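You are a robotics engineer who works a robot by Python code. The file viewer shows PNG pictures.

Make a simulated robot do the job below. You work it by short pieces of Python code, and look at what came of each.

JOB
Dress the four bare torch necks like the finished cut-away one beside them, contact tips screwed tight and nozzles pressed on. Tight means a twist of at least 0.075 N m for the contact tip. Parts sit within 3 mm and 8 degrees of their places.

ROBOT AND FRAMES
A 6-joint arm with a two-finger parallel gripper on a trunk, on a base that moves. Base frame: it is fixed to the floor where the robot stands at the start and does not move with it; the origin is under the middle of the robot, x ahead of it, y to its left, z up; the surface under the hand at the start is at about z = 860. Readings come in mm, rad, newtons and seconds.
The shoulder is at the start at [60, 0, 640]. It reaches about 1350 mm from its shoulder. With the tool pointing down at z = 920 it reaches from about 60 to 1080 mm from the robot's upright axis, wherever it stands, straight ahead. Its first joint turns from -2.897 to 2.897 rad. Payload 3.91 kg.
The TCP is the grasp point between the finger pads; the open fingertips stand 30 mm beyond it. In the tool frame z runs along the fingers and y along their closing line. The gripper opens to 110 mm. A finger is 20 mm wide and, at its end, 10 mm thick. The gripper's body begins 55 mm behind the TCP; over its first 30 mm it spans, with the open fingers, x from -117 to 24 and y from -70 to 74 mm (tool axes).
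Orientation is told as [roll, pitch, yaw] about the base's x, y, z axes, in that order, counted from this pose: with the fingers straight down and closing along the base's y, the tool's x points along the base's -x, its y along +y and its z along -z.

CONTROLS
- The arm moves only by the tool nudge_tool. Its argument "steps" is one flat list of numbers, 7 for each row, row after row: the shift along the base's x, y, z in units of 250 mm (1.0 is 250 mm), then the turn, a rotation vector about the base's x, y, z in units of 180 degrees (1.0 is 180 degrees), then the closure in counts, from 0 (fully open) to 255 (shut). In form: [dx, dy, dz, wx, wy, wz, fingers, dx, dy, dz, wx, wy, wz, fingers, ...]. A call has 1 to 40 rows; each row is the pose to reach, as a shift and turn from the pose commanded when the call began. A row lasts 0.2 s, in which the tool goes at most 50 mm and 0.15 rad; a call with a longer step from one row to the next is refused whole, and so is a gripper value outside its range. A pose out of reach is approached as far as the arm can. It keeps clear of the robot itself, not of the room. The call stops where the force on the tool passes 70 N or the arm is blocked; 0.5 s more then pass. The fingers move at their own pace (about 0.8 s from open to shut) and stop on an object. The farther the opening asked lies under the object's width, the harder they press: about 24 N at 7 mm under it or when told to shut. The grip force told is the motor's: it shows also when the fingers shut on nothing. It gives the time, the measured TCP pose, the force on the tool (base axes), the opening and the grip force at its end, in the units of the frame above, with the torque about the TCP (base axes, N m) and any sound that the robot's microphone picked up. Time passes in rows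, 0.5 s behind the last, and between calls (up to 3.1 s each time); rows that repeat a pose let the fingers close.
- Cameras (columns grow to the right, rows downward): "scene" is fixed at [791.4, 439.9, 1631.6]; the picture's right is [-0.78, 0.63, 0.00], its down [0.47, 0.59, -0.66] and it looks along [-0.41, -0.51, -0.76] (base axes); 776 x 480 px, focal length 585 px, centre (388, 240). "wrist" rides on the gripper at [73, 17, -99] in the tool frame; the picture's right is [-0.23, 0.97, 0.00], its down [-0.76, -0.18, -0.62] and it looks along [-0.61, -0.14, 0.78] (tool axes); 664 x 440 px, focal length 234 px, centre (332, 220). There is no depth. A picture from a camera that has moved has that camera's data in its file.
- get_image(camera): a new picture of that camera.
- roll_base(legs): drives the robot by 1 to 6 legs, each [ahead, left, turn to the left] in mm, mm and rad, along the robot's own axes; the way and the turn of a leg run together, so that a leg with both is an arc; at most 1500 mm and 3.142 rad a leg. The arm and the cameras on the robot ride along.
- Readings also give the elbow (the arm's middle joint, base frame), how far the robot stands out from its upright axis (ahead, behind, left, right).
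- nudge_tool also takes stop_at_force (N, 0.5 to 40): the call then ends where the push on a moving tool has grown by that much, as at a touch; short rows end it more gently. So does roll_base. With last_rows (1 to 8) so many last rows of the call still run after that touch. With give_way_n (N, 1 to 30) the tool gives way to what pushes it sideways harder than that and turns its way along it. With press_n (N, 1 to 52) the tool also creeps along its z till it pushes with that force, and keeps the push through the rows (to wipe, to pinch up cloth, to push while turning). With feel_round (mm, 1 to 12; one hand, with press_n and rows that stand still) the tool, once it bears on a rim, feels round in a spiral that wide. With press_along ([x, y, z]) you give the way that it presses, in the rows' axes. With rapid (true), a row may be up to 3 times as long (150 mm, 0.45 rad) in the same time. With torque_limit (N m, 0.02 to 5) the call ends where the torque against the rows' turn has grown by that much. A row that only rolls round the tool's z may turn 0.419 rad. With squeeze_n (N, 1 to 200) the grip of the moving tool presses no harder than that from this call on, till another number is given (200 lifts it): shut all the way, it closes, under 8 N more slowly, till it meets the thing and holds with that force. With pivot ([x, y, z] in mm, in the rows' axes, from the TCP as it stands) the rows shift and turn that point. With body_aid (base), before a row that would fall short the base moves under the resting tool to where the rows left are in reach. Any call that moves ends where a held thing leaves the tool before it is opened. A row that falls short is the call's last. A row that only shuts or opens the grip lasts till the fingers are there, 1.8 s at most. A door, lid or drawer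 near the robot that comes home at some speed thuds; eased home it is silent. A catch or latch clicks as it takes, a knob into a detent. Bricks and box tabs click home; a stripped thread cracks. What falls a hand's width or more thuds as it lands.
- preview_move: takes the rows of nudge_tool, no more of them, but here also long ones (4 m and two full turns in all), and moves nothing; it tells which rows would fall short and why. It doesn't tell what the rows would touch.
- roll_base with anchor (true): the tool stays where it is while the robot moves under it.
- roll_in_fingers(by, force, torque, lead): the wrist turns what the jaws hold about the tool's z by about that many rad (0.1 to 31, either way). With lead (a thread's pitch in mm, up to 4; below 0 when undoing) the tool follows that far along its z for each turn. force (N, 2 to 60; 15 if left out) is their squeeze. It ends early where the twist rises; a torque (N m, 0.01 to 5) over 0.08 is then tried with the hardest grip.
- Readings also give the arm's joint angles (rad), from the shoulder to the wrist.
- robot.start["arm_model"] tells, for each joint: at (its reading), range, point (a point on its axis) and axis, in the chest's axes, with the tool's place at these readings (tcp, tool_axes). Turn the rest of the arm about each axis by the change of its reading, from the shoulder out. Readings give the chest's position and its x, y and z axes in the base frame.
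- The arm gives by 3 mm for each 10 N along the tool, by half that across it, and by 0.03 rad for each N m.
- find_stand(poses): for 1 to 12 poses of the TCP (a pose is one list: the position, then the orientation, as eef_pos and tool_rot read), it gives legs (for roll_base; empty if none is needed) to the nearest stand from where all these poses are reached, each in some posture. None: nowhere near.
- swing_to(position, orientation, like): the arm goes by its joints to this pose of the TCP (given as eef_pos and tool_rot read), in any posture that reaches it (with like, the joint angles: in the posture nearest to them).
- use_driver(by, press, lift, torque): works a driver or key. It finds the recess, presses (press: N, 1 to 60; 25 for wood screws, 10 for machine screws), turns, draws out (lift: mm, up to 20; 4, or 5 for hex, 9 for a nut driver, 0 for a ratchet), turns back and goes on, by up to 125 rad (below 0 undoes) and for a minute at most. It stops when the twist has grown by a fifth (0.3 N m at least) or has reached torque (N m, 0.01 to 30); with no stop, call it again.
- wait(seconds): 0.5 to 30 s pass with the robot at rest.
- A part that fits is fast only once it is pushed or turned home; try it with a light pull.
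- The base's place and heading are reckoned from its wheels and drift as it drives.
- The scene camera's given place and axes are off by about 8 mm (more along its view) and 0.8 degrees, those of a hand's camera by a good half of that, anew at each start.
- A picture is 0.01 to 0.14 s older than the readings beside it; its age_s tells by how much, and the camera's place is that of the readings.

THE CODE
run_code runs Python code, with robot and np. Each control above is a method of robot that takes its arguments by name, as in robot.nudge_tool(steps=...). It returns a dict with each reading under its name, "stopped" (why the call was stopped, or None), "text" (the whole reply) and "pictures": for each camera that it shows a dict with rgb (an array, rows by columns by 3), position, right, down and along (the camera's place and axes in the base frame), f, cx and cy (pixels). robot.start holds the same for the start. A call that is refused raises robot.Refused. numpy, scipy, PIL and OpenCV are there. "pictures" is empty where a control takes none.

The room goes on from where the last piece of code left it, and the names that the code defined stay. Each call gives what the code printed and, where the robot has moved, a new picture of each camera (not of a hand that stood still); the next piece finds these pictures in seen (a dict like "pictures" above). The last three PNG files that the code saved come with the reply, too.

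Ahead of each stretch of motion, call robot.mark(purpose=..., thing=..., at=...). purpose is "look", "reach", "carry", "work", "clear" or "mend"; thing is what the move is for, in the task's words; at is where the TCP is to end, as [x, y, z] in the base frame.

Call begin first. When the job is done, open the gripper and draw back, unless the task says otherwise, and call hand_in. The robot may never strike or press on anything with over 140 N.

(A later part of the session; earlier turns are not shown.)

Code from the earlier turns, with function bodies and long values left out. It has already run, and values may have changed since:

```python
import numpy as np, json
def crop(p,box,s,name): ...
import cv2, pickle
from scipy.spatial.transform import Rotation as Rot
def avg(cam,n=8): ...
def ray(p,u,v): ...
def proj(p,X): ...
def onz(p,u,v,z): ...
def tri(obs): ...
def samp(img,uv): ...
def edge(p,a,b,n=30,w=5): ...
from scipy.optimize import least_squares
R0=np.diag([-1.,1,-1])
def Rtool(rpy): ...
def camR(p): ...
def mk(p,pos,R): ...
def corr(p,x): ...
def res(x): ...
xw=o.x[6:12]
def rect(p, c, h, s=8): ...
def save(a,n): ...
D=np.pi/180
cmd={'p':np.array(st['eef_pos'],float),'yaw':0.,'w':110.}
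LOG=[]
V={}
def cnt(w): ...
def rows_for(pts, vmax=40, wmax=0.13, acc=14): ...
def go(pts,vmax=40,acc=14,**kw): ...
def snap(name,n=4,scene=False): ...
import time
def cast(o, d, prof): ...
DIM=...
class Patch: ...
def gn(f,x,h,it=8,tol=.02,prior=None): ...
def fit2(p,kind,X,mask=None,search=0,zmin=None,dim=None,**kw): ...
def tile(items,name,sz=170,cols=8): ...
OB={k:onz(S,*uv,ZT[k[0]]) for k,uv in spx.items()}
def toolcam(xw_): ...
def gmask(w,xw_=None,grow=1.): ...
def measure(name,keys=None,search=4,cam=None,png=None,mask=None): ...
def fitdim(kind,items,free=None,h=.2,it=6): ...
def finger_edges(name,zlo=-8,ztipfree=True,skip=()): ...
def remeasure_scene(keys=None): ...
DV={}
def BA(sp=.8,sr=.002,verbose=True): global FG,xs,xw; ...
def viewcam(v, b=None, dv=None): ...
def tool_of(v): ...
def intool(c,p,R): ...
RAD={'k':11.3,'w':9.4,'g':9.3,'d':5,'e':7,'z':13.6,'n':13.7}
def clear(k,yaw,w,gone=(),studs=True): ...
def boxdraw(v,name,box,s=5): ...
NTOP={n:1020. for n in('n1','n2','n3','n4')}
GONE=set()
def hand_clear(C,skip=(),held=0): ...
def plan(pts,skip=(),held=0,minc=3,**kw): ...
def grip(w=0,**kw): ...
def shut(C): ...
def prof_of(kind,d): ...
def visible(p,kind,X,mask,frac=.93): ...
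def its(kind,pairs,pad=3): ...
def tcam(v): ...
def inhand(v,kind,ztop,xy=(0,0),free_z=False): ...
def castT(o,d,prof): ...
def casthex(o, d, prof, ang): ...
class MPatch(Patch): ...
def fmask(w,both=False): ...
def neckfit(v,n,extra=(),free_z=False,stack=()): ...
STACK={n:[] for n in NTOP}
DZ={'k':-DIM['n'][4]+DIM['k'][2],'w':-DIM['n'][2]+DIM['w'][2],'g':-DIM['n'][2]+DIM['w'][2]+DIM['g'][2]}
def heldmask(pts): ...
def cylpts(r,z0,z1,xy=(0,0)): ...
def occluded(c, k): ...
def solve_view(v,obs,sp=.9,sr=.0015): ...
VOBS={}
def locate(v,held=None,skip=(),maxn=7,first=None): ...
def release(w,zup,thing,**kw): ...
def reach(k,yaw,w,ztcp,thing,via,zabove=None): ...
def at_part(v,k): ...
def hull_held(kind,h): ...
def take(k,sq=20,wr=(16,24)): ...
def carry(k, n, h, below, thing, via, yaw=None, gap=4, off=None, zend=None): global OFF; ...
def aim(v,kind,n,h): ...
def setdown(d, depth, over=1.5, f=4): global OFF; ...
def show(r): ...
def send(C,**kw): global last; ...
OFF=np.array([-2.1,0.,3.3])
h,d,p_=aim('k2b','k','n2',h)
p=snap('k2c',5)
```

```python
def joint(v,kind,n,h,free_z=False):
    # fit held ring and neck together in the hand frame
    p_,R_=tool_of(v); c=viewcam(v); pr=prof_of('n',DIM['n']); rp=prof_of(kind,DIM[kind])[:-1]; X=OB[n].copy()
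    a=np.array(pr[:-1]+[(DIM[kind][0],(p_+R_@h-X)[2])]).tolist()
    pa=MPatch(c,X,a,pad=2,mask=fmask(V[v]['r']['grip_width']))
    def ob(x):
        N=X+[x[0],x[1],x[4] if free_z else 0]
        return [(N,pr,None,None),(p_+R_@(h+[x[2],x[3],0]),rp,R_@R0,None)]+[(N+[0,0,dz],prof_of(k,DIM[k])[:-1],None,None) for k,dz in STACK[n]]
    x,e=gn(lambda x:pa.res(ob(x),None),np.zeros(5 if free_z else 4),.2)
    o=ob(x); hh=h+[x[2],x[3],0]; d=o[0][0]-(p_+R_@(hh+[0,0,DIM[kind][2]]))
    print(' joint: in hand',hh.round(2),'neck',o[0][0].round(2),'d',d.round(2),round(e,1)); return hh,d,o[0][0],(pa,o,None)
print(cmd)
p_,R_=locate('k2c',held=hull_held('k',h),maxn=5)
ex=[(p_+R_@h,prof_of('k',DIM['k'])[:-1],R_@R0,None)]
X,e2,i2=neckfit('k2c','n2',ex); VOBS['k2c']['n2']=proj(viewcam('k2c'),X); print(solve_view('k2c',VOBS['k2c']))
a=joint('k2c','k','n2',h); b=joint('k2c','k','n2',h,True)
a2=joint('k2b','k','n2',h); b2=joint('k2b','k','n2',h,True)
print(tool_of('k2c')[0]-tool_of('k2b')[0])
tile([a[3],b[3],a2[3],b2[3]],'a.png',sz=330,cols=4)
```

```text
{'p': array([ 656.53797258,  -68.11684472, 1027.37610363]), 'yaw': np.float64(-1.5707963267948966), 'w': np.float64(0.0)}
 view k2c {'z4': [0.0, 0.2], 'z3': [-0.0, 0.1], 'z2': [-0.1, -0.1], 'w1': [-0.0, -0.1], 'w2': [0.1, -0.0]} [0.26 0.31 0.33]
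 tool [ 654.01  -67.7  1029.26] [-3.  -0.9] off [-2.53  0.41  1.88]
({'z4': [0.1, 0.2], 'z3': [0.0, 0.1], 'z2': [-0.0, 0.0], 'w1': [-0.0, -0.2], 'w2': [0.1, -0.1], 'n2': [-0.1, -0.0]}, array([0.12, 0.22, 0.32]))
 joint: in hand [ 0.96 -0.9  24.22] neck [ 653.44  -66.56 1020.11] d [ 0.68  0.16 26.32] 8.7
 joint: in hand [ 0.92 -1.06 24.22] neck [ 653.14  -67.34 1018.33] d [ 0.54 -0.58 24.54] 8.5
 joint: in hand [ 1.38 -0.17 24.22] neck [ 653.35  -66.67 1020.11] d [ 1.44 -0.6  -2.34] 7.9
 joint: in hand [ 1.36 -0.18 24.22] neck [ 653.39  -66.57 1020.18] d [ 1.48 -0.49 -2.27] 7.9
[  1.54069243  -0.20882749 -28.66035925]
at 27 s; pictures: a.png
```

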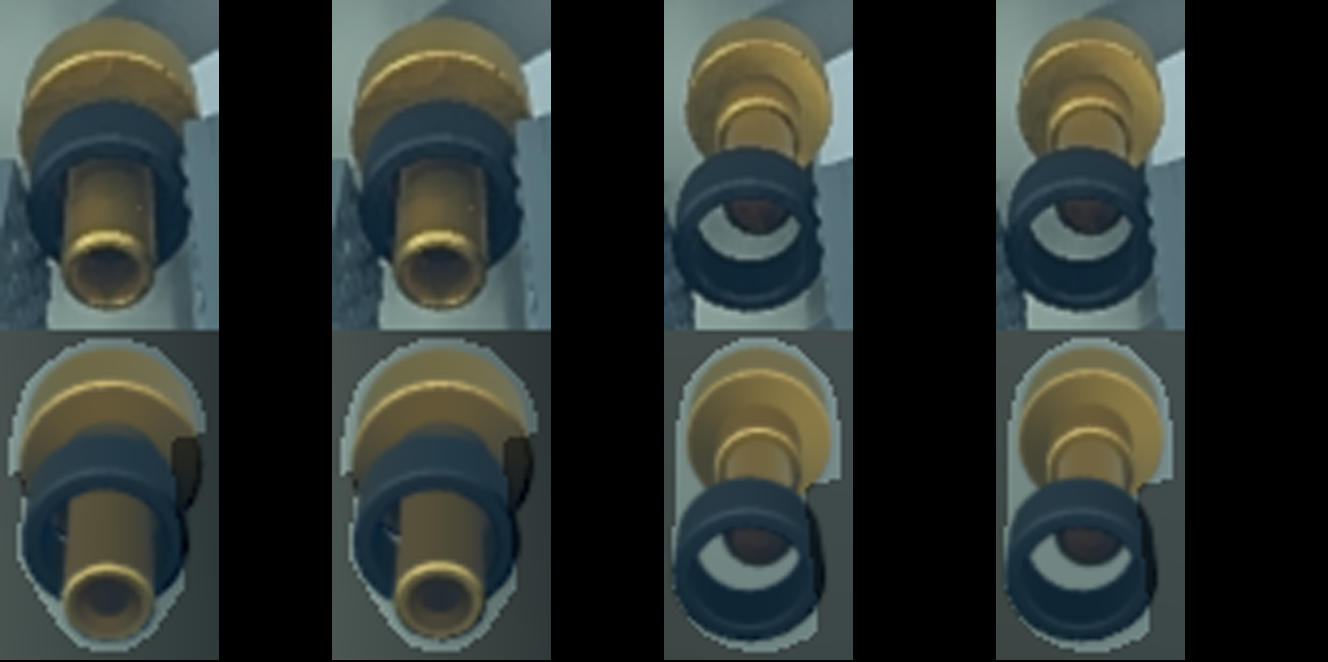

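```python
def side(vs,box,s,name,gain=1.5):
    ims=[cv2.resize(V[v]['f32'][box[1]:box[3],box[0]:box[2]],None,fx=s,fy=s,interpolation=cv2.INTER_CUBIC) for v in vs]
    a=np.concatenate(ims,1); save(255*np.clip(a/255,0,1)**(1/gain),name)
side(['k2b','k2c','E'],(305,135,360,220),9,'a.png',1.6)
def joint(v,kind,n,h,free=(0,1,2,3),x0=None):
    # x: neck dx,dy; part dx,dy; neck dz; part dz; part tilt about the closing line (x10 mm)
    p_,R_=tool_of(v); c=viewcam(v); pr=prof_of('n',DIM['n']); rp=prof_of(kind,DIM[kind])[:-1]; X=OB[n].copy(); free=list(free)
    a=np.array(pr[:-1]+[(DIM[kind][0],(p_+R_@h-X)[2])]).tolist()
    pa=MPatch(c,X,a,pad=2,mask=fmask(V[v]['r']['grip_width']))
    def full(y): x=np.zeros(7); x[free]=y; return x
    def ob(y):
        x=full(y); N=X+[x[0],x[1],x[4]]
        return [(N,pr,None,None),(p_+R_@(h+[x[2],x[3],x[5]]),rp,R_@Rot.from_rotvec([0,x[6]/10,0]).as_matrix()@R0,None)]+[(N+[0,0,dz],prof_of(k,DIM[k])[:-1],None,None) for k,dz in STACK[n]]
    y,e=gn(lambda y:pa.res(ob(y),None),np.zeros(len(free)) if x0 is None else x0,.2,it=12); x=full(y)
    o=ob(y); hh=h+[x[2],x[3],x[5]]; d=o[0][0]-(o[1][0]+o[1][2]@[0,0,-DIM[kind][2]])
    print(' joint: in hand',hh.round(2),'tilt',round(x[6]/10/D,1),'neck',o[0][0].round(2),'d',d.round(2),round(e,2)); return hh,d,o[0][0],(pa,o,None)
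a=joint('k2c','k','n2',h,(0,1,2,3,5,6)); b=joint('k2c','k','n2',h,(0,1,2,3,5,6),[0,0,0,0,-1,1]); c=joint('k2c','k','n2',h,(0,1,2,3,5,6),[0,0,0,0,-1,-1]); d_=joint('k2b','k','n2',h,(0,1,2,3,5,6))
tile([a[3],b[3],c[3],d_[3]],'b.png',sz=330,cols=4)
```

```text
joint: in hand [ 2.75 -0.63 20.4 ] tilt 3.1 neck [ 653.43  -66.55 1020.11] d [ 0.38 -2.23 22.49] 8.41
 joint: in hand [ 2.53 -0.67 19.69] tilt 8.6 neck [ 653.41  -66.57 1020.11] d [ 0.4  -3.09 21.67] 8.25
 joint: in hand [ 2.57 -0.73 20.9 ] tilt 1.9 neck [ 653.44  -66.59 1020.11] d [ 0.51 -1.86 22.99] 8.43
 joint: in hand [ 1.3  -0.18 24.23] tilt 0.5 neck [ 653.4   -66.58 1020.11] d [ 1.49 -0.53 -2.33] 7.9
at 27 s; pictures: a.png, b.png
```

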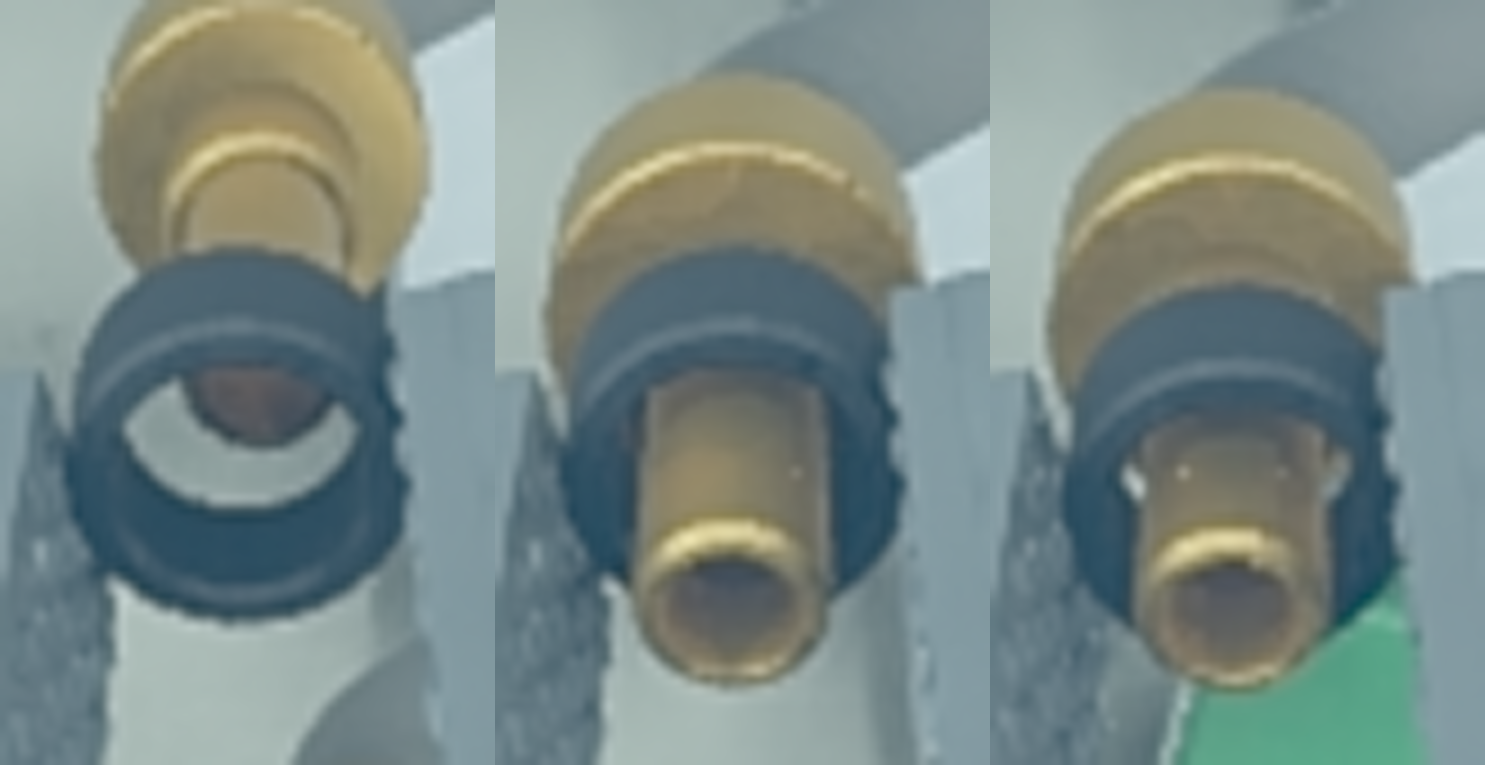

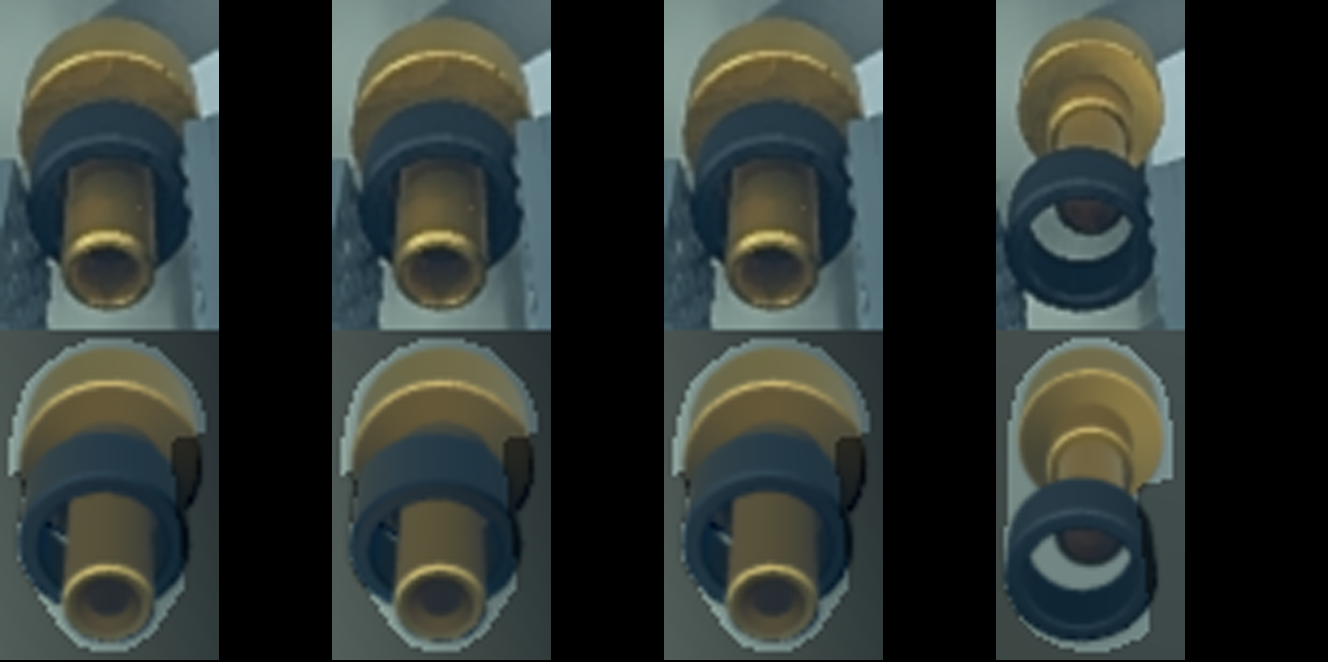

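```python
q=cmd['p'].copy(); z0=last['eef_pos'][2]
r=send([[q[0],q[1]-.4,q[2]-a,cmd['yaw'],0] for a in(1,3.5,6,8,9.5,10.5,11.2,11.7,11.7,11.7)],stop_at_force=8)
print(z0-r['eef_pos'][2])
p=snap('k2d',5); side(['k2c','k2d','F'],(305,135,360,240),9,'a.png',1.6)
```

```text
{'clock': 29.0, 'eef_pos': [654.6, -68.2, 1019.7], 'tool_rot': [-0.003, 0.001, -1.572], 'wrist_force': [-3.1, -1.7, 1.4], 'moment': [0.04, 0.07, 0.02], 'grip_width': 22.2, 'grip_force': 18.6} cmd [ 656.54  -68.52 1015.68] -90.0
   >> mean force: [-2.81, -0.84, 2.27]
9.899999999999864
at 29 s; pictures: scene, wrist, a.png
```

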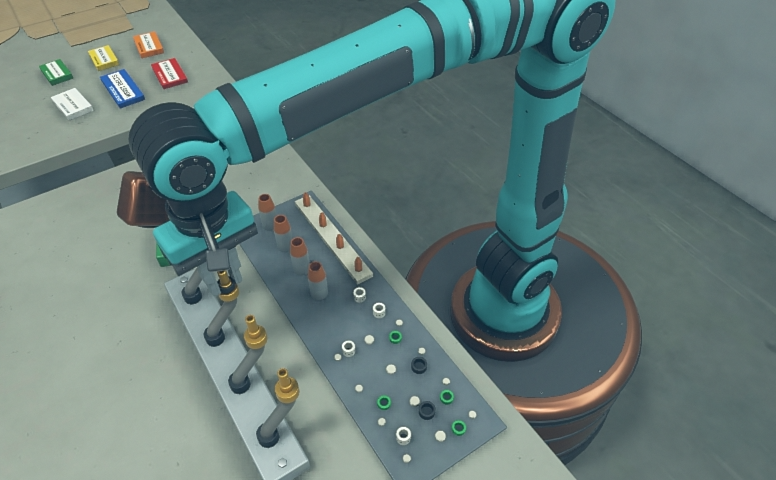

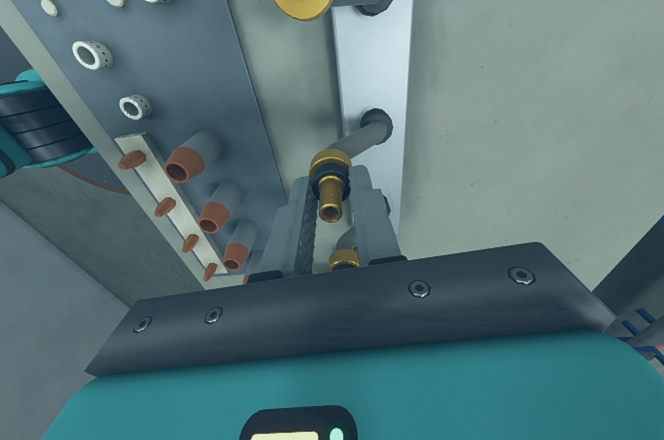

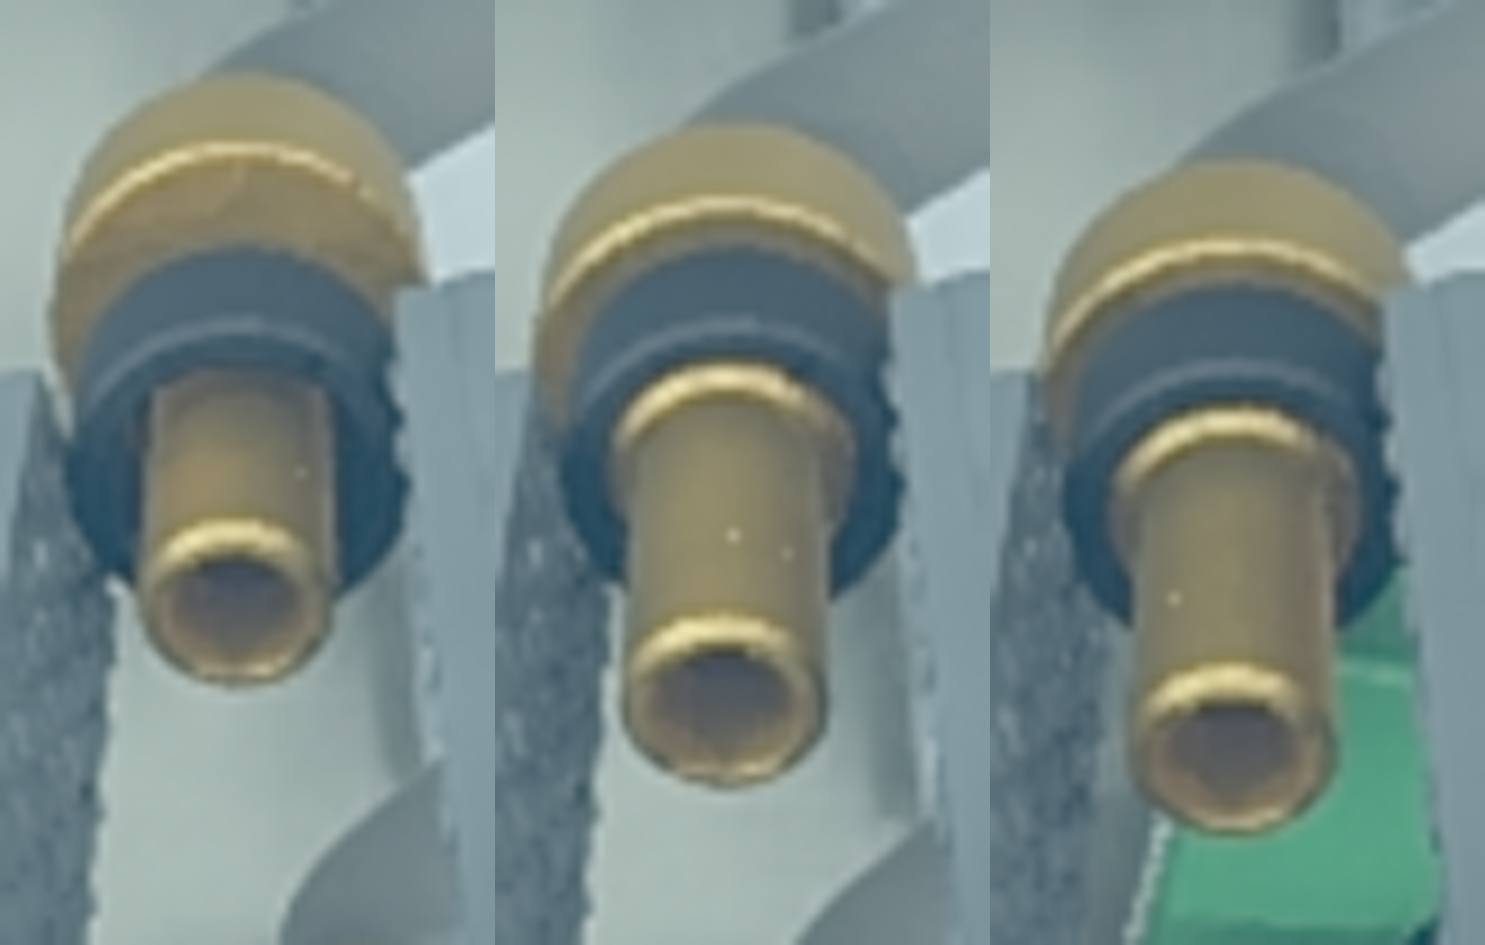

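```python
class MPatch(Patch):
    NS=12
    def prep(s):
        s.cache={}
        a=np.arctan2(s.gv,s.gu)/(2*np.pi)*s.NS
        s.tent=[np.maximum(0,1-np.abs((a-i+s.NS/2)%s.NS-s.NS/2)).astype(np.float32) for i in range(s.NS)]
        s.fing=None
    def fingers(s,w):
        # left finger's pad face as a background of its own
        s.prep(); tc=toolcam(xw); m=np.zeros((s.h*s.ss,s.w*s.ss),np.uint8); y=-w/2-.2
        q=(proj(tc,[(x,yy,z) for x in(-10,10) for yy in(y,y-10) for z in(-30,30)])-[s.u0,s.v0])*s.ss-.5
        cv2.fillConvexPoly(m,cv2.convexHull((q*16).astype(np.int32)),1,shift=4); s.fing=m.ravel()>0; return s
    def basis(s,objs,prof=None,Rp=None,caster=None):
        if not hasattr(s,'cache'): s.prep()
        out=[]
        for X,pr,R,ang in objs:
            R=np.eye(3) if R is None else R; key=(tuple(X),tuple(map(tuple,pr)),R.tobytes(),ang)
            if key in s.cache: v=s.cache.pop(key)
            else:
                if len(s.cache)>12: s.cache.pop(next(iter(s.cache)))
                o=R.T@(s.p['position']-X); v=castT(o,s.d@R,pr) if ang is None else casthex(o,s.d@R,pr,ang)
            s.cache[key]=v; out.append(v)
        TT=np.stack([o[2] for o in out]); who=TT.argmin(0); bg=~np.isfinite(TT.min(0))
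        if s.fing is not None: B=[bg&s.fing]+[(bg&~s.fing)*t for t in s.tent]
        else: B=[bg*t for t in s.tent]
        for j,(I,H,T) in enumerate(out):
            r=np.hypot(H[:,0],H[:,1])+1e-9; cx,cy=(H[:,0]/r).astype(np.float32),(H[:,1]/r).astype(np.float32); I=np.where((who==j)&~bg,I,-1)
            cn=np.bincount(I[I>=0])
            for i in np.nonzero(cn>=3)[0]:
                b=I==i; B.append(b)
                if objs[j][3] is None:
                    if cn[i]>8*s.ss**2: B+=[b*cx,b*cy]
                    if cn[i]>25*s.ss**2: B+=[b*cx*cy,b*(cx*cx-.5)]
        A=np.stack([cv2.GaussianBlur(cv2.resize(b.astype(np.float32).reshape(s.h*s.ss,s.w*s.ss),(s.w,s.h),interpolation=cv2.INTER_AREA),(5,5),s.sig,borderType=cv2.BORDER_REPLICATE) for b in B],-1)
        return A
def prof_of(kind,d):
    if kind in 'kwg':
        ro,ri,h=d; c=.5; return [(ro-c,-h),(ro,-h+c),(ro,-c),(ro-c,0),(ri+c,0),(ri,-c),(ri,-h+c),(ri+c,-h),(0,-h)]
    if kind in 'de': ro,h=d; return [(ro,-h),(ro,0),(0,0)]
    if kind=='n': r1,ri,h1,r2,h2,r3,h3,rb,hb=d; c=.7; return [(r3,-h3),(r3,-h2-c),(r3-c,-h2),(r2,-h2),(r2,-h1-c),(r2-c,-h1),(r1,-h1),(r1,-c),(r1-c,0),(ri,0),(rb,-hb),(rb,-30)]
    if kind=='z': rt,ri,hc,ro,h=d; return [(ro,-h),(ro,-hc),(rt,0),(ri,0),(ri,-h),(0,-h)]
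hk1=np.array([-.9,-.1,23.1]); hk2=np.array([1.35,-.1,24.2])
locate('k2d',held=hull_held('k',hk2),maxn=5); locate('F',held=hull_held('k',hk1),maxn=5)
sets=[('D','n1',hk1),('E','n1',hk1),('F','n1',hk1),('k2b','n2',hk2),('k2c','n2',hk2),('k2d','n2',hk2)]
prs=[]
for v,n,hh in sets:
    p_,R_=tool_of(v); w=V[v]['r']['grip_width']; pa=MPatch(viewcam(v),OB[n],prof_of('n',DIM['n'])[:-1],pad=2.5,mask=fmask(w)).fingers(w)
    prs.append([pa,OB[n].copy(),[(p_+R_@hh,prof_of('k',DIM['k'])[:-1],R_@R0,None)]])
pa=MPatch(viewcam('A'),OB['n2'],prof_of('n',DIM['n'])[:-1],pad=2.5); prs.append([pa,OB['n2'].copy(),[]])
pa=MPatch(viewcam('A'),OB['n4'],prof_of('n',DIM['n'])[:-1],pad=2.5); prs.append([pa,OB['n4'].copy(),[]])
t=time.time(); d0=np.array(DIM['n']+[0.]); hs=.2
def one(i,d,X): return prs[i][0].res([(X+[0,0,d[-1]],prof_of('n',d[:-1]),None,None)]+prs[i][2],None)
for it in range(4):
    Js=[];rs=[];n=len(prs);m=len(d0)
    for i in range(n):
        X=prs[i][1]; r=one(i,d0,X); J=np.zeros((len(r),m+2*n))
        for j in range(m): e=np.eye(m)[j]*hs; J[:,j]=(one(i,d0+e,X)-one(i,d0-e,X))/(2*hs)
        for j in range(2): e=np.eye(3)[j]*hs; J[:,m+2*i+j]=(one(i,d0,X+e)-one(i,d0,X-e))/(2*hs)
        Js.append(J);rs.append(r)
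    J=np.concatenate(Js);r=np.concatenate(rs); dx=-np.linalg.solve(J.T@J+1e-3*np.eye(J.shape[1]),J.T@r)*1.3; d0+=dx[:m]
    for i in range(n): prs[i][1][:2]+=dx[m+2*i:][:2]
    print(d0.round(2),np.sqrt(np.mean(r**2)).round(2),round(time.time()-t))
for (pa,X,ex),s in zip(prs,sets+[('A',),('A',)]): print(s[0],X.round(2),(X+[0,0,d0[-1]]-ex[0][0]).round(2) if ex else '')
tile([(pa,[(X+[0,0,d0[-1]],prof_of('n',d0[:-1]),None,None)]+ex,None) for pa,X,ex in prs],'a.png',sz=250,cols=4)
```

```text
view k2d {'z4': [-0.0, 0.1], 'z3': [-0.0, -0.0], 'z2': [0.0, 0.0], 'w1': [-0.0, -0.2], 'w2': [0.1, 0.0]} [0.26 0.29 0.34]
 tool [ 654.16  -68.32 1019.19] [-2.6  0.4] off [-2.37  0.2   3.51]
 view F {'z4': [-0.0, -0.0], 'z3': [0.0, 0.0], 'z2': [-0.0, -0.0], 'z1': [-0.0, -0.0]} [0.23 0.24 0.29]
 tool [ 645.13 -155.47 1017.39] [-3.8 -2. ] off [-1.9   0.01  3.72]
[ 5.9   4.13 24.7   7.85 36.73 13.95 49.89  2.66  1.32 -0.06] 6.61 6
[ 5.88  4.19 24.41  7.89 36.58 13.99 49.65  2.65  1.13 -0.14] 6.23 11
[ 5.88  4.13 24.25  7.92 36.53 14.   49.55  2.72  0.87 -0.19] 6.13 17
[ 5.87  4.18 24.15  7.96 36.46 14.02 49.49  2.72  0.72 -0.23] 6.1 22
D [ 644.66 -156.15 1020.11] [  0.45   1.59 -47.63]
E [ 644.58 -156.07 1020.11] [-0.34 -0.1  10.9 ]
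F [ 644.81 -156.09 1020.11] [-0.13  0.33 25.58]
k2b [ 653.48  -66.53 1020.11] [  1.46  -0.43 -13.83]
k2c [ 653.46  -66.47 1020.11] [-0.12 -0.14 14.83]
k2d [ 653.64  -66.74 1020.11] [-0.36  0.22 24.89]
A [ 653.7   -66.75 1020.11] 
A [ 671.52  112.12 1020.11]
at 29 s; pictures: a.png
```

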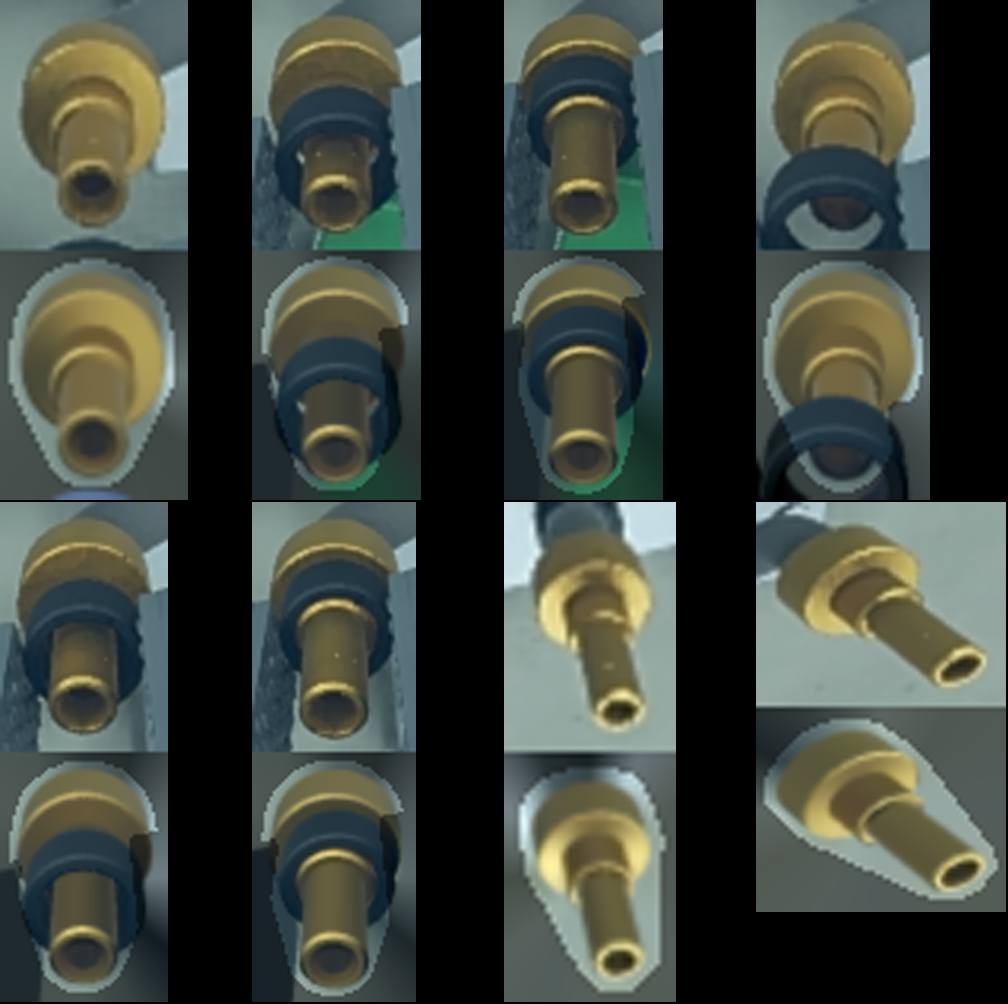

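```python
DIM['n']=[5.88,4.18,24.15,7.97,36.46,14.02,49.5,2.9,1.0]
for n in NTOP: OB[n][2]=1019.9
OB['n1'][:2]=[644.65,-156.1]; OB['n2'][:2]=[653.55,-66.6]
DZ={'k':-DIM['n'][4]+DIM['k'][2],'w':-DIM['n'][2]+DIM['w'][2],'g':-DIM['n'][2]+DIM['w'][2]+DIM['g'][2]}
STACK['n1']=[('k',DZ['k'])]; STACK['n2']=[('k',DZ['k'])]
def neckfit(v,n,extra=(),free_z=False,stack=()):
    c=viewcam(v); X=OB[n].copy(); pr=prof_of('n',DIM['n']); w=V[v]['r']['grip_width']; pa=MPatch(c,X,pr[:-1],pad=2.5,mask=fmask(w)).fingers(w)
    ob=lambda X:[(X,pr,None,None)]+[(X+[0,0,dz],prof_of(k,DIM[k])[:-1],None,None) for k,dz in stack]+list(extra)
    if free_z: X,e=gn(lambda x:pa.res(ob(x),None),X,.2)
    else: x,e=gn(lambda x:pa.res(ob(np.r_[x,X[2]]),None),X[:2],.2); X=np.r_[x,X[2]]
    return X,e,(pa,ob(X),None)
def aim(v,kind,n,h):
    snap(v,6); w=V[v]['r']['grip_width']; rp=prof_of(kind,DIM[kind])[:-1]; hh=np.array([h[0],-.1,h[2]])
    p_,R_=locate(v,held=hull_held(kind,hh),maxn=4)
    for it in range(2):
        p_,R_=tool_of(v); ex=[(p_+R_@hh,rp,R_@R0,None)]
        X,e2,i2=neckfit(v,n,ex,stack=STACK[n])
        if it==0:
            pa=MPatch(viewcam(v),p_+R_@hh,rp,pad=2,mask=fmask(w)).fingers(w); ob=lambda x:i2[1][:-1]+[(p_+R_@np.r_[x,hh[2]],rp,R_@R0,None)]
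            x,e1=gn(lambda x:pa.res(ob(x),None),hh[:2],.2); i1=(pa,ob(x),None); print(' in-hand fit',x.round(2),round(e1,1),'was',np.round(h,2)); hh[0]=x[0]
            VOBS[v][n]=proj(viewcam(v),X); print(' ',*solve_view(v,VOBS[v]))
    b=p_+R_@(hh+[0,0,DIM[kind][2]]); d=X-b
    print(' neck',X.round(2),round(e2,1),'neck top - part bottom',d.round(2),'off',(p_-cmd['p']).round(2))
    tile([i1,i2],'a.png',sz=300,cols=2); return hh,d,p_-cmd['p']
OSS=np.array([-1.9,.2])
def setdown(d,off,depth,edge=0,over=.9,f=9,by=-.35):
    # d: from the part's lower end to the neck top; it meets the fit 'edge' mm and seats 'depth' mm below the top
    q=cmd['p'].copy(); tot=-d[2]+depth; e=-d[2]+edge; z0=last['eef_pos'][2]
    c=d[:2]+.6*(off[:2]-OSS)+Rtool([0,0,cmd['yaw']])[:2,0]*by; print(' correct',c.round(2))
    dz=[]
    if e>8: dz+=list(np.linspace(min(1.,max(-d[2]-2,0)),e-2,int(np.ceil((e-3)/4.8))+1))
    else: dz+=[max(e-2.5,0),e-1.2]
    dz+=[e+.6,e+2.4]; a=dz[-1]
    if tot-1.5>a: dz+=list(np.linspace(a,tot-1.5,int(np.ceil((tot-1.5-a)/4))+1))[1:]
    dz+=[tot]+[tot+over]*3
    r=send([[q[0]+c[0],q[1]+c[1],q[2]-a,cmd['yaw'],0] for a in dz],stop_at_force=f)
    went=z0-r['eef_pos'][2]
    if r['stopped']: cmd['p'][2]=q[2]-went-.3*max(r['wrist_force'][2],0)
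    print(' went',round(went,1),'of',round(tot,1)); return went-tot,r['stopped']
OFF=np.array([-2.,0.2,3.0])
release(35,1060,'black ring on the second torch neck')
reach('k3',-90*D,35,898,'black ring for the third torch neck',[(580,10,1060,-90*D,35),(495,125,975,-90*D,35)])
h=at_part('k3a','k3')
assert abs(h[0])<2.5 and abs(h[1])<2.5 and 21<h[2]<25.5
take('k3')
carry('k3','n3',h*[1,0,1],h[2]+DIM['k'][2],'black ring onto the third torch neck',[(530,110,1020,-90*D),(620,45,1077,-90*D)],off=(-2.5,.2,2.))
h,d,off=aim('k3b','k','n3',h)
```

```text
{'clock': 30.9, 'eef_pos': [655.2, -68.2, 1059.5], 'tool_rot': [-0.004, 0.0, -1.571], 'wrist_force': [-1.6, -0.1, -0.4], 'moment': [0.01, 0.0, 0.0], 'grip_width': 35.2, 'grip_force': 0.1} cmd [ 656.54  -68.52 1057.  ] -90.0
rows 13 {'housing': (72.1, 'z4'), 'body': (78.0, 'k3'), 'cam': (103.0, 'k4'), 'finger': (10.0, 'n2'), 'fingerup': (30.0, 'n2')}
{'clock': 34.0, 'eef_pos': [483.6, 144.7, 897.6], 'tool_rot': [-0.004, 0.0, -1.571], 'wrist_force': [0.0, -0.4, -0.3], 'moment': [-0.01, -0.01, -0.04], 'grip_width': 35.2, 'grip_force': 0.1} cmd [485.23 145.07 895.  ] -90.0
 view k3a {'k4': [0.0, -0.2], 'g3': [-0.0, 0.2], 'e3': [-0.3, 0.1], 'd7': [0.1, 0.0], 'k3': [-0.0, -0.3], 'g2': [-0.1, -0.1], 'd3': [0.3, 0.1]} [0.07 0.07 0.16]
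 tool [483.98 144.45 898.07] [-5.3  0.5] off [-1.24 -0.62  3.07]
 part in tool [ 0.61 -0.65 23.04] 5.7
{'clock': 34.7, 'eef_pos': [483.6, 144.2, 897.4], 'tool_rot': [-0.004, -0.001, -1.571], 'wrist_force': [-0.4, -0.8, -0.9], 'moment': [-0.03, 0.0, 0.03], 'grip_width': 21.7, 'grip_force': 19.5} cmd [485.23 145.07 895.  ] -90.0
   >> mean force: [-0.23, -0.01, 0.38]
rows 12 {'housing': (70.6, 'n3'), 'body': (78.6, 'w3'), 'cam': (103.0, 'k4'), 'finger': (9.2, 'n3'), 'fingerup': (29.2, 'n3'), 'held': (4.9, 'n3')}
{'clock': 37.7, 'eef_pos': [664.3, 23.0, 1058.5], 'tool_rot': [-0.001, -0.003, -1.573], 'wrist_force': [-0.4, -0.3, 0.6], 'moment': [0.04, -0.01, 0.03], 'grip_width': 21.7, 'grip_force': 18.7} cmd [ 664.92   21.62 1056.18] -90.0
 view k3b {'w3': [-0.1, -0.0], 'd2': [-0.1, 0.2], 'd1': [0.4, -0.2], 'z4': [-0.0, -0.0]} [0.35 0.33 0.46]
 tool [ 664.48   22.43 1058.89] [-3.6 -2.6] off [-0.45  0.81  2.7 ]
 in-hand fit [ 0.84 -0.12] 5.3 was [ 0.61 -0.65 23.04]
  {'w3': [-0.1, -0.1], 'd2': [-0.1, 0.1], 'd1': [0.4, -0.2], 'z4': [0.1, -0.0], 'n3': [-0.1, 0.1]} [0.16 0.25 0.4 ]
 neck [ 662.55   22.52 1019.9 ] 5.7 neck top - part bottom [-1.24 -0.46 -5.04] off [-1.01  0.58  3.04]
at 38 s; pictures: scene, wrist, a.png
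```

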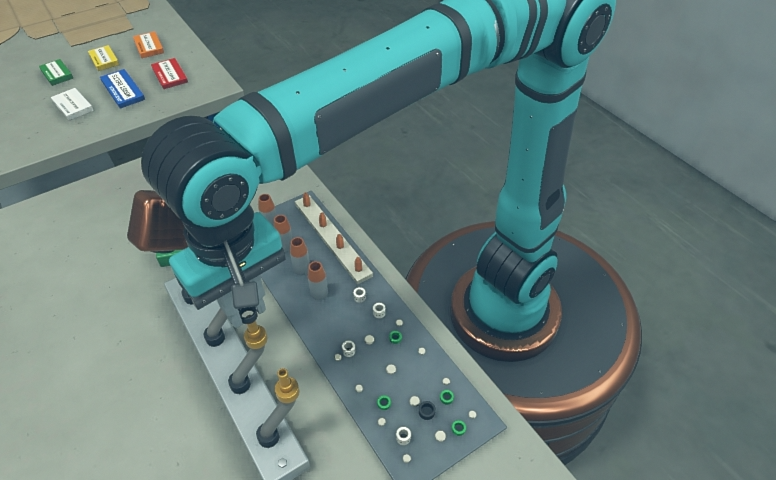

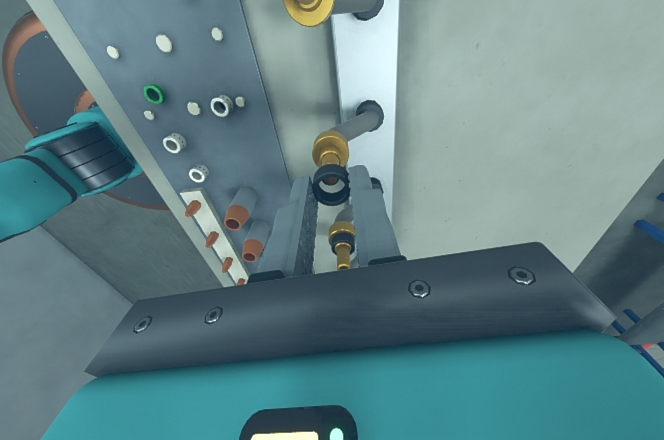

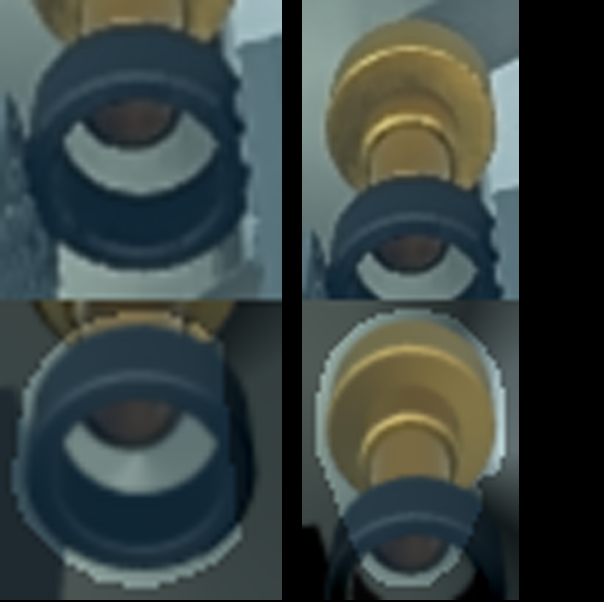

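```python
e,stp=setdown(d,off,DIM['n'][4],edge=DIM['n'][2])
def seated(v,kind,n,h):
    snap(v,5); p_,R_=locate(v,held=hull_held(kind,h),maxn=4); rp=prof_of(kind,DIM[kind])[:-1]
    for it in range(2):
        p_,R_=tool_of(v); ex=[(p_+R_@h,rp,R_@R0,None)]; X,e2,i2=neckfit(v,n,ex,stack=STACK[n])
        if it==0: VOBS[v][n]=proj(viewcam(v),X); solve_view(v,VOBS[v])
    dd=X-ex[0][0]; print(' seated: neck',X.round(2),'neck top - part top',dd.round(2),'wanted',round(-DZ[kind],2),'off',(p_-cmd['p']).round(2),round(e2,1))
    tile([i2],'a.png',sz=330,cols=1); return dd[2]+DZ[kind]
seated('k3c','k','n3',h)
```

```text
correct [-0.71 -0.58]
{'clock': 41.0, 'eef_pos': [661.6, 20.8, 1018.0], 'tool_rot': [0.001, -0.001, -1.573], 'wrist_force': [1.4, -1.1, 4.8], 'moment': [0.03, 0.01, -0.02], 'grip_width': 21.7, 'grip_force': 18.7} cmd [ 664.22   21.04 1013.78] -90.0
   >> mean force: [1.66, -0.35, 3.94]
 went 40.5 of 41.5
 view k3c {'d2': [0.0, 0.1], 'w3': [-0.2, -0.2], 'd1': [0.1, 0.1], 'z4': [-0.0, -0.1]} [0.26 0.28 0.38]
 tool [ 662.56   21.61 1017.43] [-1.9 -2.9] off [-1.65  0.57  3.65]
 seated: neck [ 662.52   22.63 1019.9 ] neck top - part top [ 0.34  0.43 25.11] wanted 25.22 off [-1.95  0.37  4.06] 5.8
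at 41 s; pictures: scene, wrist, a.png
```

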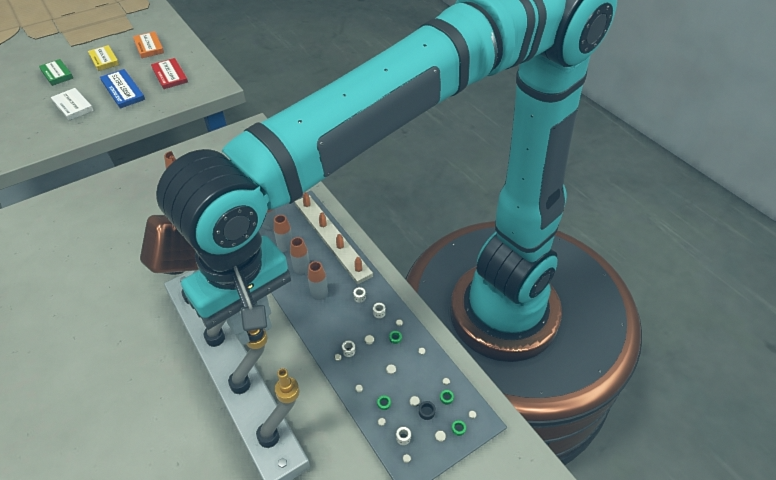

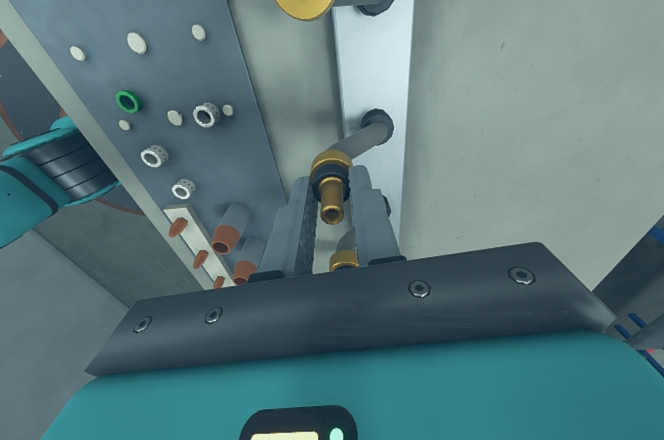

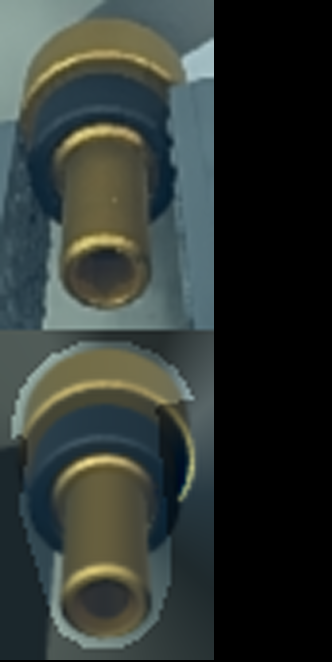

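```python
STACK['n3']=[('k',DZ['k'])]; OB['n3'][:2]=[662.54,22.58]
OSN={'n1':np.array([-1.8,.1]),'n2':np.array([-1.95,.3]),'n3':np.array([-2.15,.4]),'n4':np.array([-2.15,.4])}
def setdown(n,d,off,depth,edge=0,over=.6,f=9,by=-.2):
    q=cmd['p'].copy(); tot=-d[2]+depth; e=-d[2]+edge; z0=last['eef_pos'][2]
    c=d[:2]+.85*(off[:2]-OSN[n])+Rtool([0,0,cmd['yaw']])[:2,0]*by; print(' correct',c.round(2))
    dz=[]
    if e>8: dz+=list(np.linspace(min(1.,max(-d[2]-2,0)),e-2,int(np.ceil((e-3)/4.8))+1))
    else: dz+=[max(e-2.5,0),e-1.2]
    dz+=[e+.6,e+2.4]; a=dz[-1]
    if tot-1.5>a: dz+=list(np.linspace(a,tot-1.5,int(np.ceil((tot-1.5-a)/4))+1))[1:]
    dz+=[tot]+[tot+over]*2
    r=send([[q[0]+c[0],q[1]+c[1],q[2]-a,cmd['yaw'],0] for a in dz],stop_at_force=f)
    went=z0-r['eef_pos'][2]
    if r['stopped']: cmd['p'][2]=q[2]-went-.3*max(r['wrist_force'][2],0)
    print(' went',round(went,1),'of',round(tot,1)); return went-tot,r['stopped']
OFF=np.array([-1.8,0.,3.0])
release(35,1060,'black ring on the third torch neck')
reach('k4',-45*D,35,898,'black ring for the fourth torch neck',[(600,80,1060,-80*D,35),(528,190,985,-50*D,35)])
h=at_part('k4a','k4')
assert abs(h[0])<2.5 and abs(h[1])<2.5 and 21<h[2]<25.5
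take('k4')
carry('k4','n4',h*[1,0,1],h[2]+DIM['k'][2],'black ring onto the fourth torch neck',[(555,185,1020,-55*D),(630,135,1077,-80*D)],yaw=-90*D,off=(-2.15,.4,2.6))
h,d,off=aim('k4b','k','n4',h)
```

```text
{'clock': 43.2, 'eef_pos': [662.2, 22.6, 1058.5], 'tool_rot': [-0.001, -0.003, -1.573], 'wrist_force': [-0.8, -0.5, -0.9], 'moment': [0.02, 0.02, -0.02], 'grip_width': 35.8, 'grip_force': 0.1} cmd [ 664.22   21.04 1057.  ] -90.0
rows 12 {'housing': (24.1, 'n4'), 'body': (73.6, 'w4'), 'cam': (106.5, 'g4'), 'finger': (7.5, 'g3'), 'fingerup': (12.8, 'w4')}
{'clock': 46.1, 'eef_pos': [519.9, 209.1, 896.0], 'tool_rot': [0.0, -0.002, -0.782], 'wrist_force': [0.0, 0.1, 0.3], 'moment': [0.03, 0.01, 0.01], 'grip_width': 35.8, 'grip_force': 0.2} cmd [522.74 204.59 895.  ] -45.0
 view k4a {'g4': [-0.2, -0.2], 'd8': [-0.0, 0.4], 'g3': [-0.4, -0.5], 'e4': [0.1, 0.6], 'k4': [0.2, -0.2], 'd7': [0.1, 0.1], 'd4': [0.2, 0.0]} [0.07 0.09 0.16]
 tool [520.04 206.61 897.3 ] [0.6 0.6] off [-2.7   2.02  2.3 ]
 part in tool [-2.15 -0.94 22.27] 4.7
{'clock': 47.2, 'eef_pos': [520.2, 208.9, 896.2], 'tool_rot': [-0.001, -0.002, -0.782], 'wrist_force': [0.3, -0.3, -0.3], 'moment': [0.03, -0.02, -0.01], 'grip_width': 22.0, 'grip_force': 19.0} cmd [522.74 204.59 895.  ] -45.0
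   >> mean force: [0.24, 0.09, -0.09]
rows 12 {'housing': (23.9, 'n4'), 'body': (73.6, 'w4'), 'cam': (106.5, 'g4'), 'finger': (7.5, 'g3'), 'fingerup': (14.9, 'w4'), 'held': (4.3, 'n4')}
{'clock': 50.2, 'eef_pos': [672.1, 113.5, 1056.6], 'tool_rot': [-0.003, -0.001, -1.571], 'wrist_force': [0.0, 0.7, -0.1], 'moment': [-0.02, 0.04, 0.0], 'grip_width': 22.0, 'grip_force': 18.4} cmd [ 673.39  113.72 1054.81] -90.0
 view k4b {'w4': [-0.0, 0.0], 'd3': [-0.0, 0.0], 'g2': [0.1, -0.3], 'd2': [0.0, 0.1]} [0.38 0.33 0.59]
 tool [ 671.97  113.41 1056.84] [-3.1 -1.3] off [-1.42 -0.31  2.03]
 in-hand fit [-2.27 -0.16] 5.2 was [-2.15 -0.94 22.27]
  {'w4': [-0.0, -0.0], 'd3': [0.0, -0.0], 'g2': [0.1, -0.3], 'd2': [0.1, 0.2], 'n4': [-0.1, 0.1]} [0.17 0.26 0.43]
 neck [ 671.43  111.98 1019.9 ] 5.7 neck top - part bottom [ 0.43  0.96 -3.37] off [-2.3  -0.4   1.97]
at 50 s; pictures: scene, wrist, a.png
```

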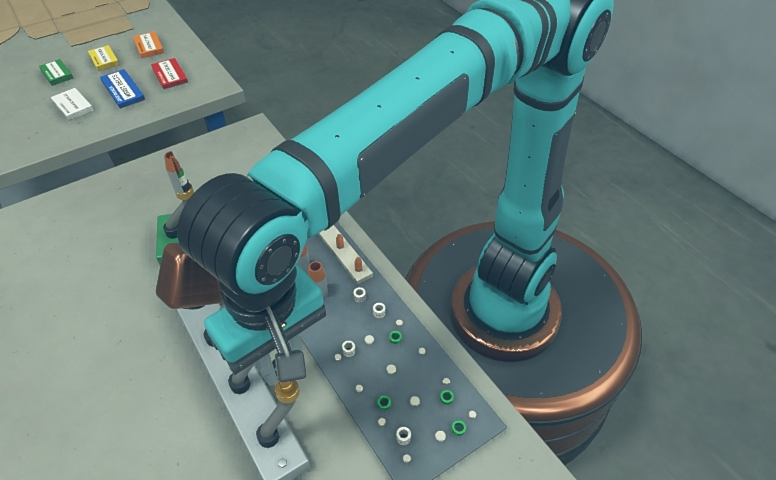

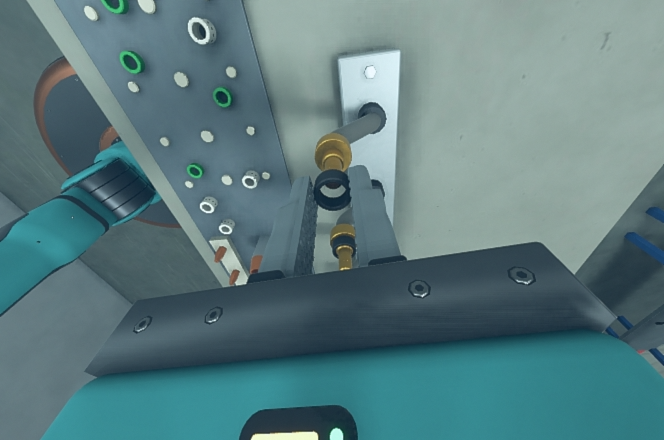

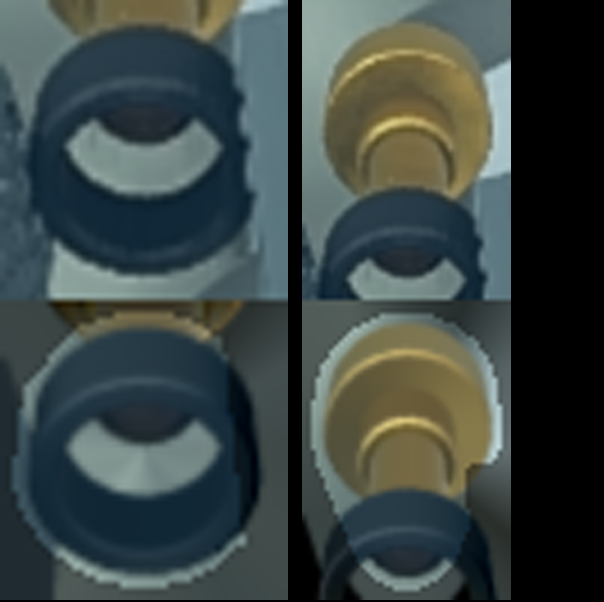

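```python
e,stp=setdown('n4',d,off,DIM['n'][4],edge=DIM['n'][2])
seated('k4c','k','n4',h)
```

```text
correct [0.3  0.09]
{'clock': 53.3, 'eef_pos': [672.0, 114.1, 1017.9], 'tool_rot': [-0.001, -0.001, -1.571], 'wrist_force': [1.9, -0.8, 0.0], 'moment': [-0.05, -0.07, 0.02], 'grip_width': 22.0, 'grip_force': 18.0} cmd [ 673.69  113.81 1014.38] -90.0
 went 38.7 of 39.8
 view k4c {'w4': [-0.0, 0.1], 'd3': [0.1, 0.1], 'g2': [-0.0, -0.3], 'd2': [-0.0, 0.1]} [0.33 0.27 0.49]
 tool [ 671.76  114.24 1017.54] [-1.  -1.3] off [-1.93  0.43  3.16]
 seated: neck [ 671.24  111.97 1019.9 ] neck top - part top [ 0.2   0.06 24.64] wanted 25.22 off [-2.61  0.41  3.15] 5.6
at 53 s; pictures: scene, wrist, a.png
```

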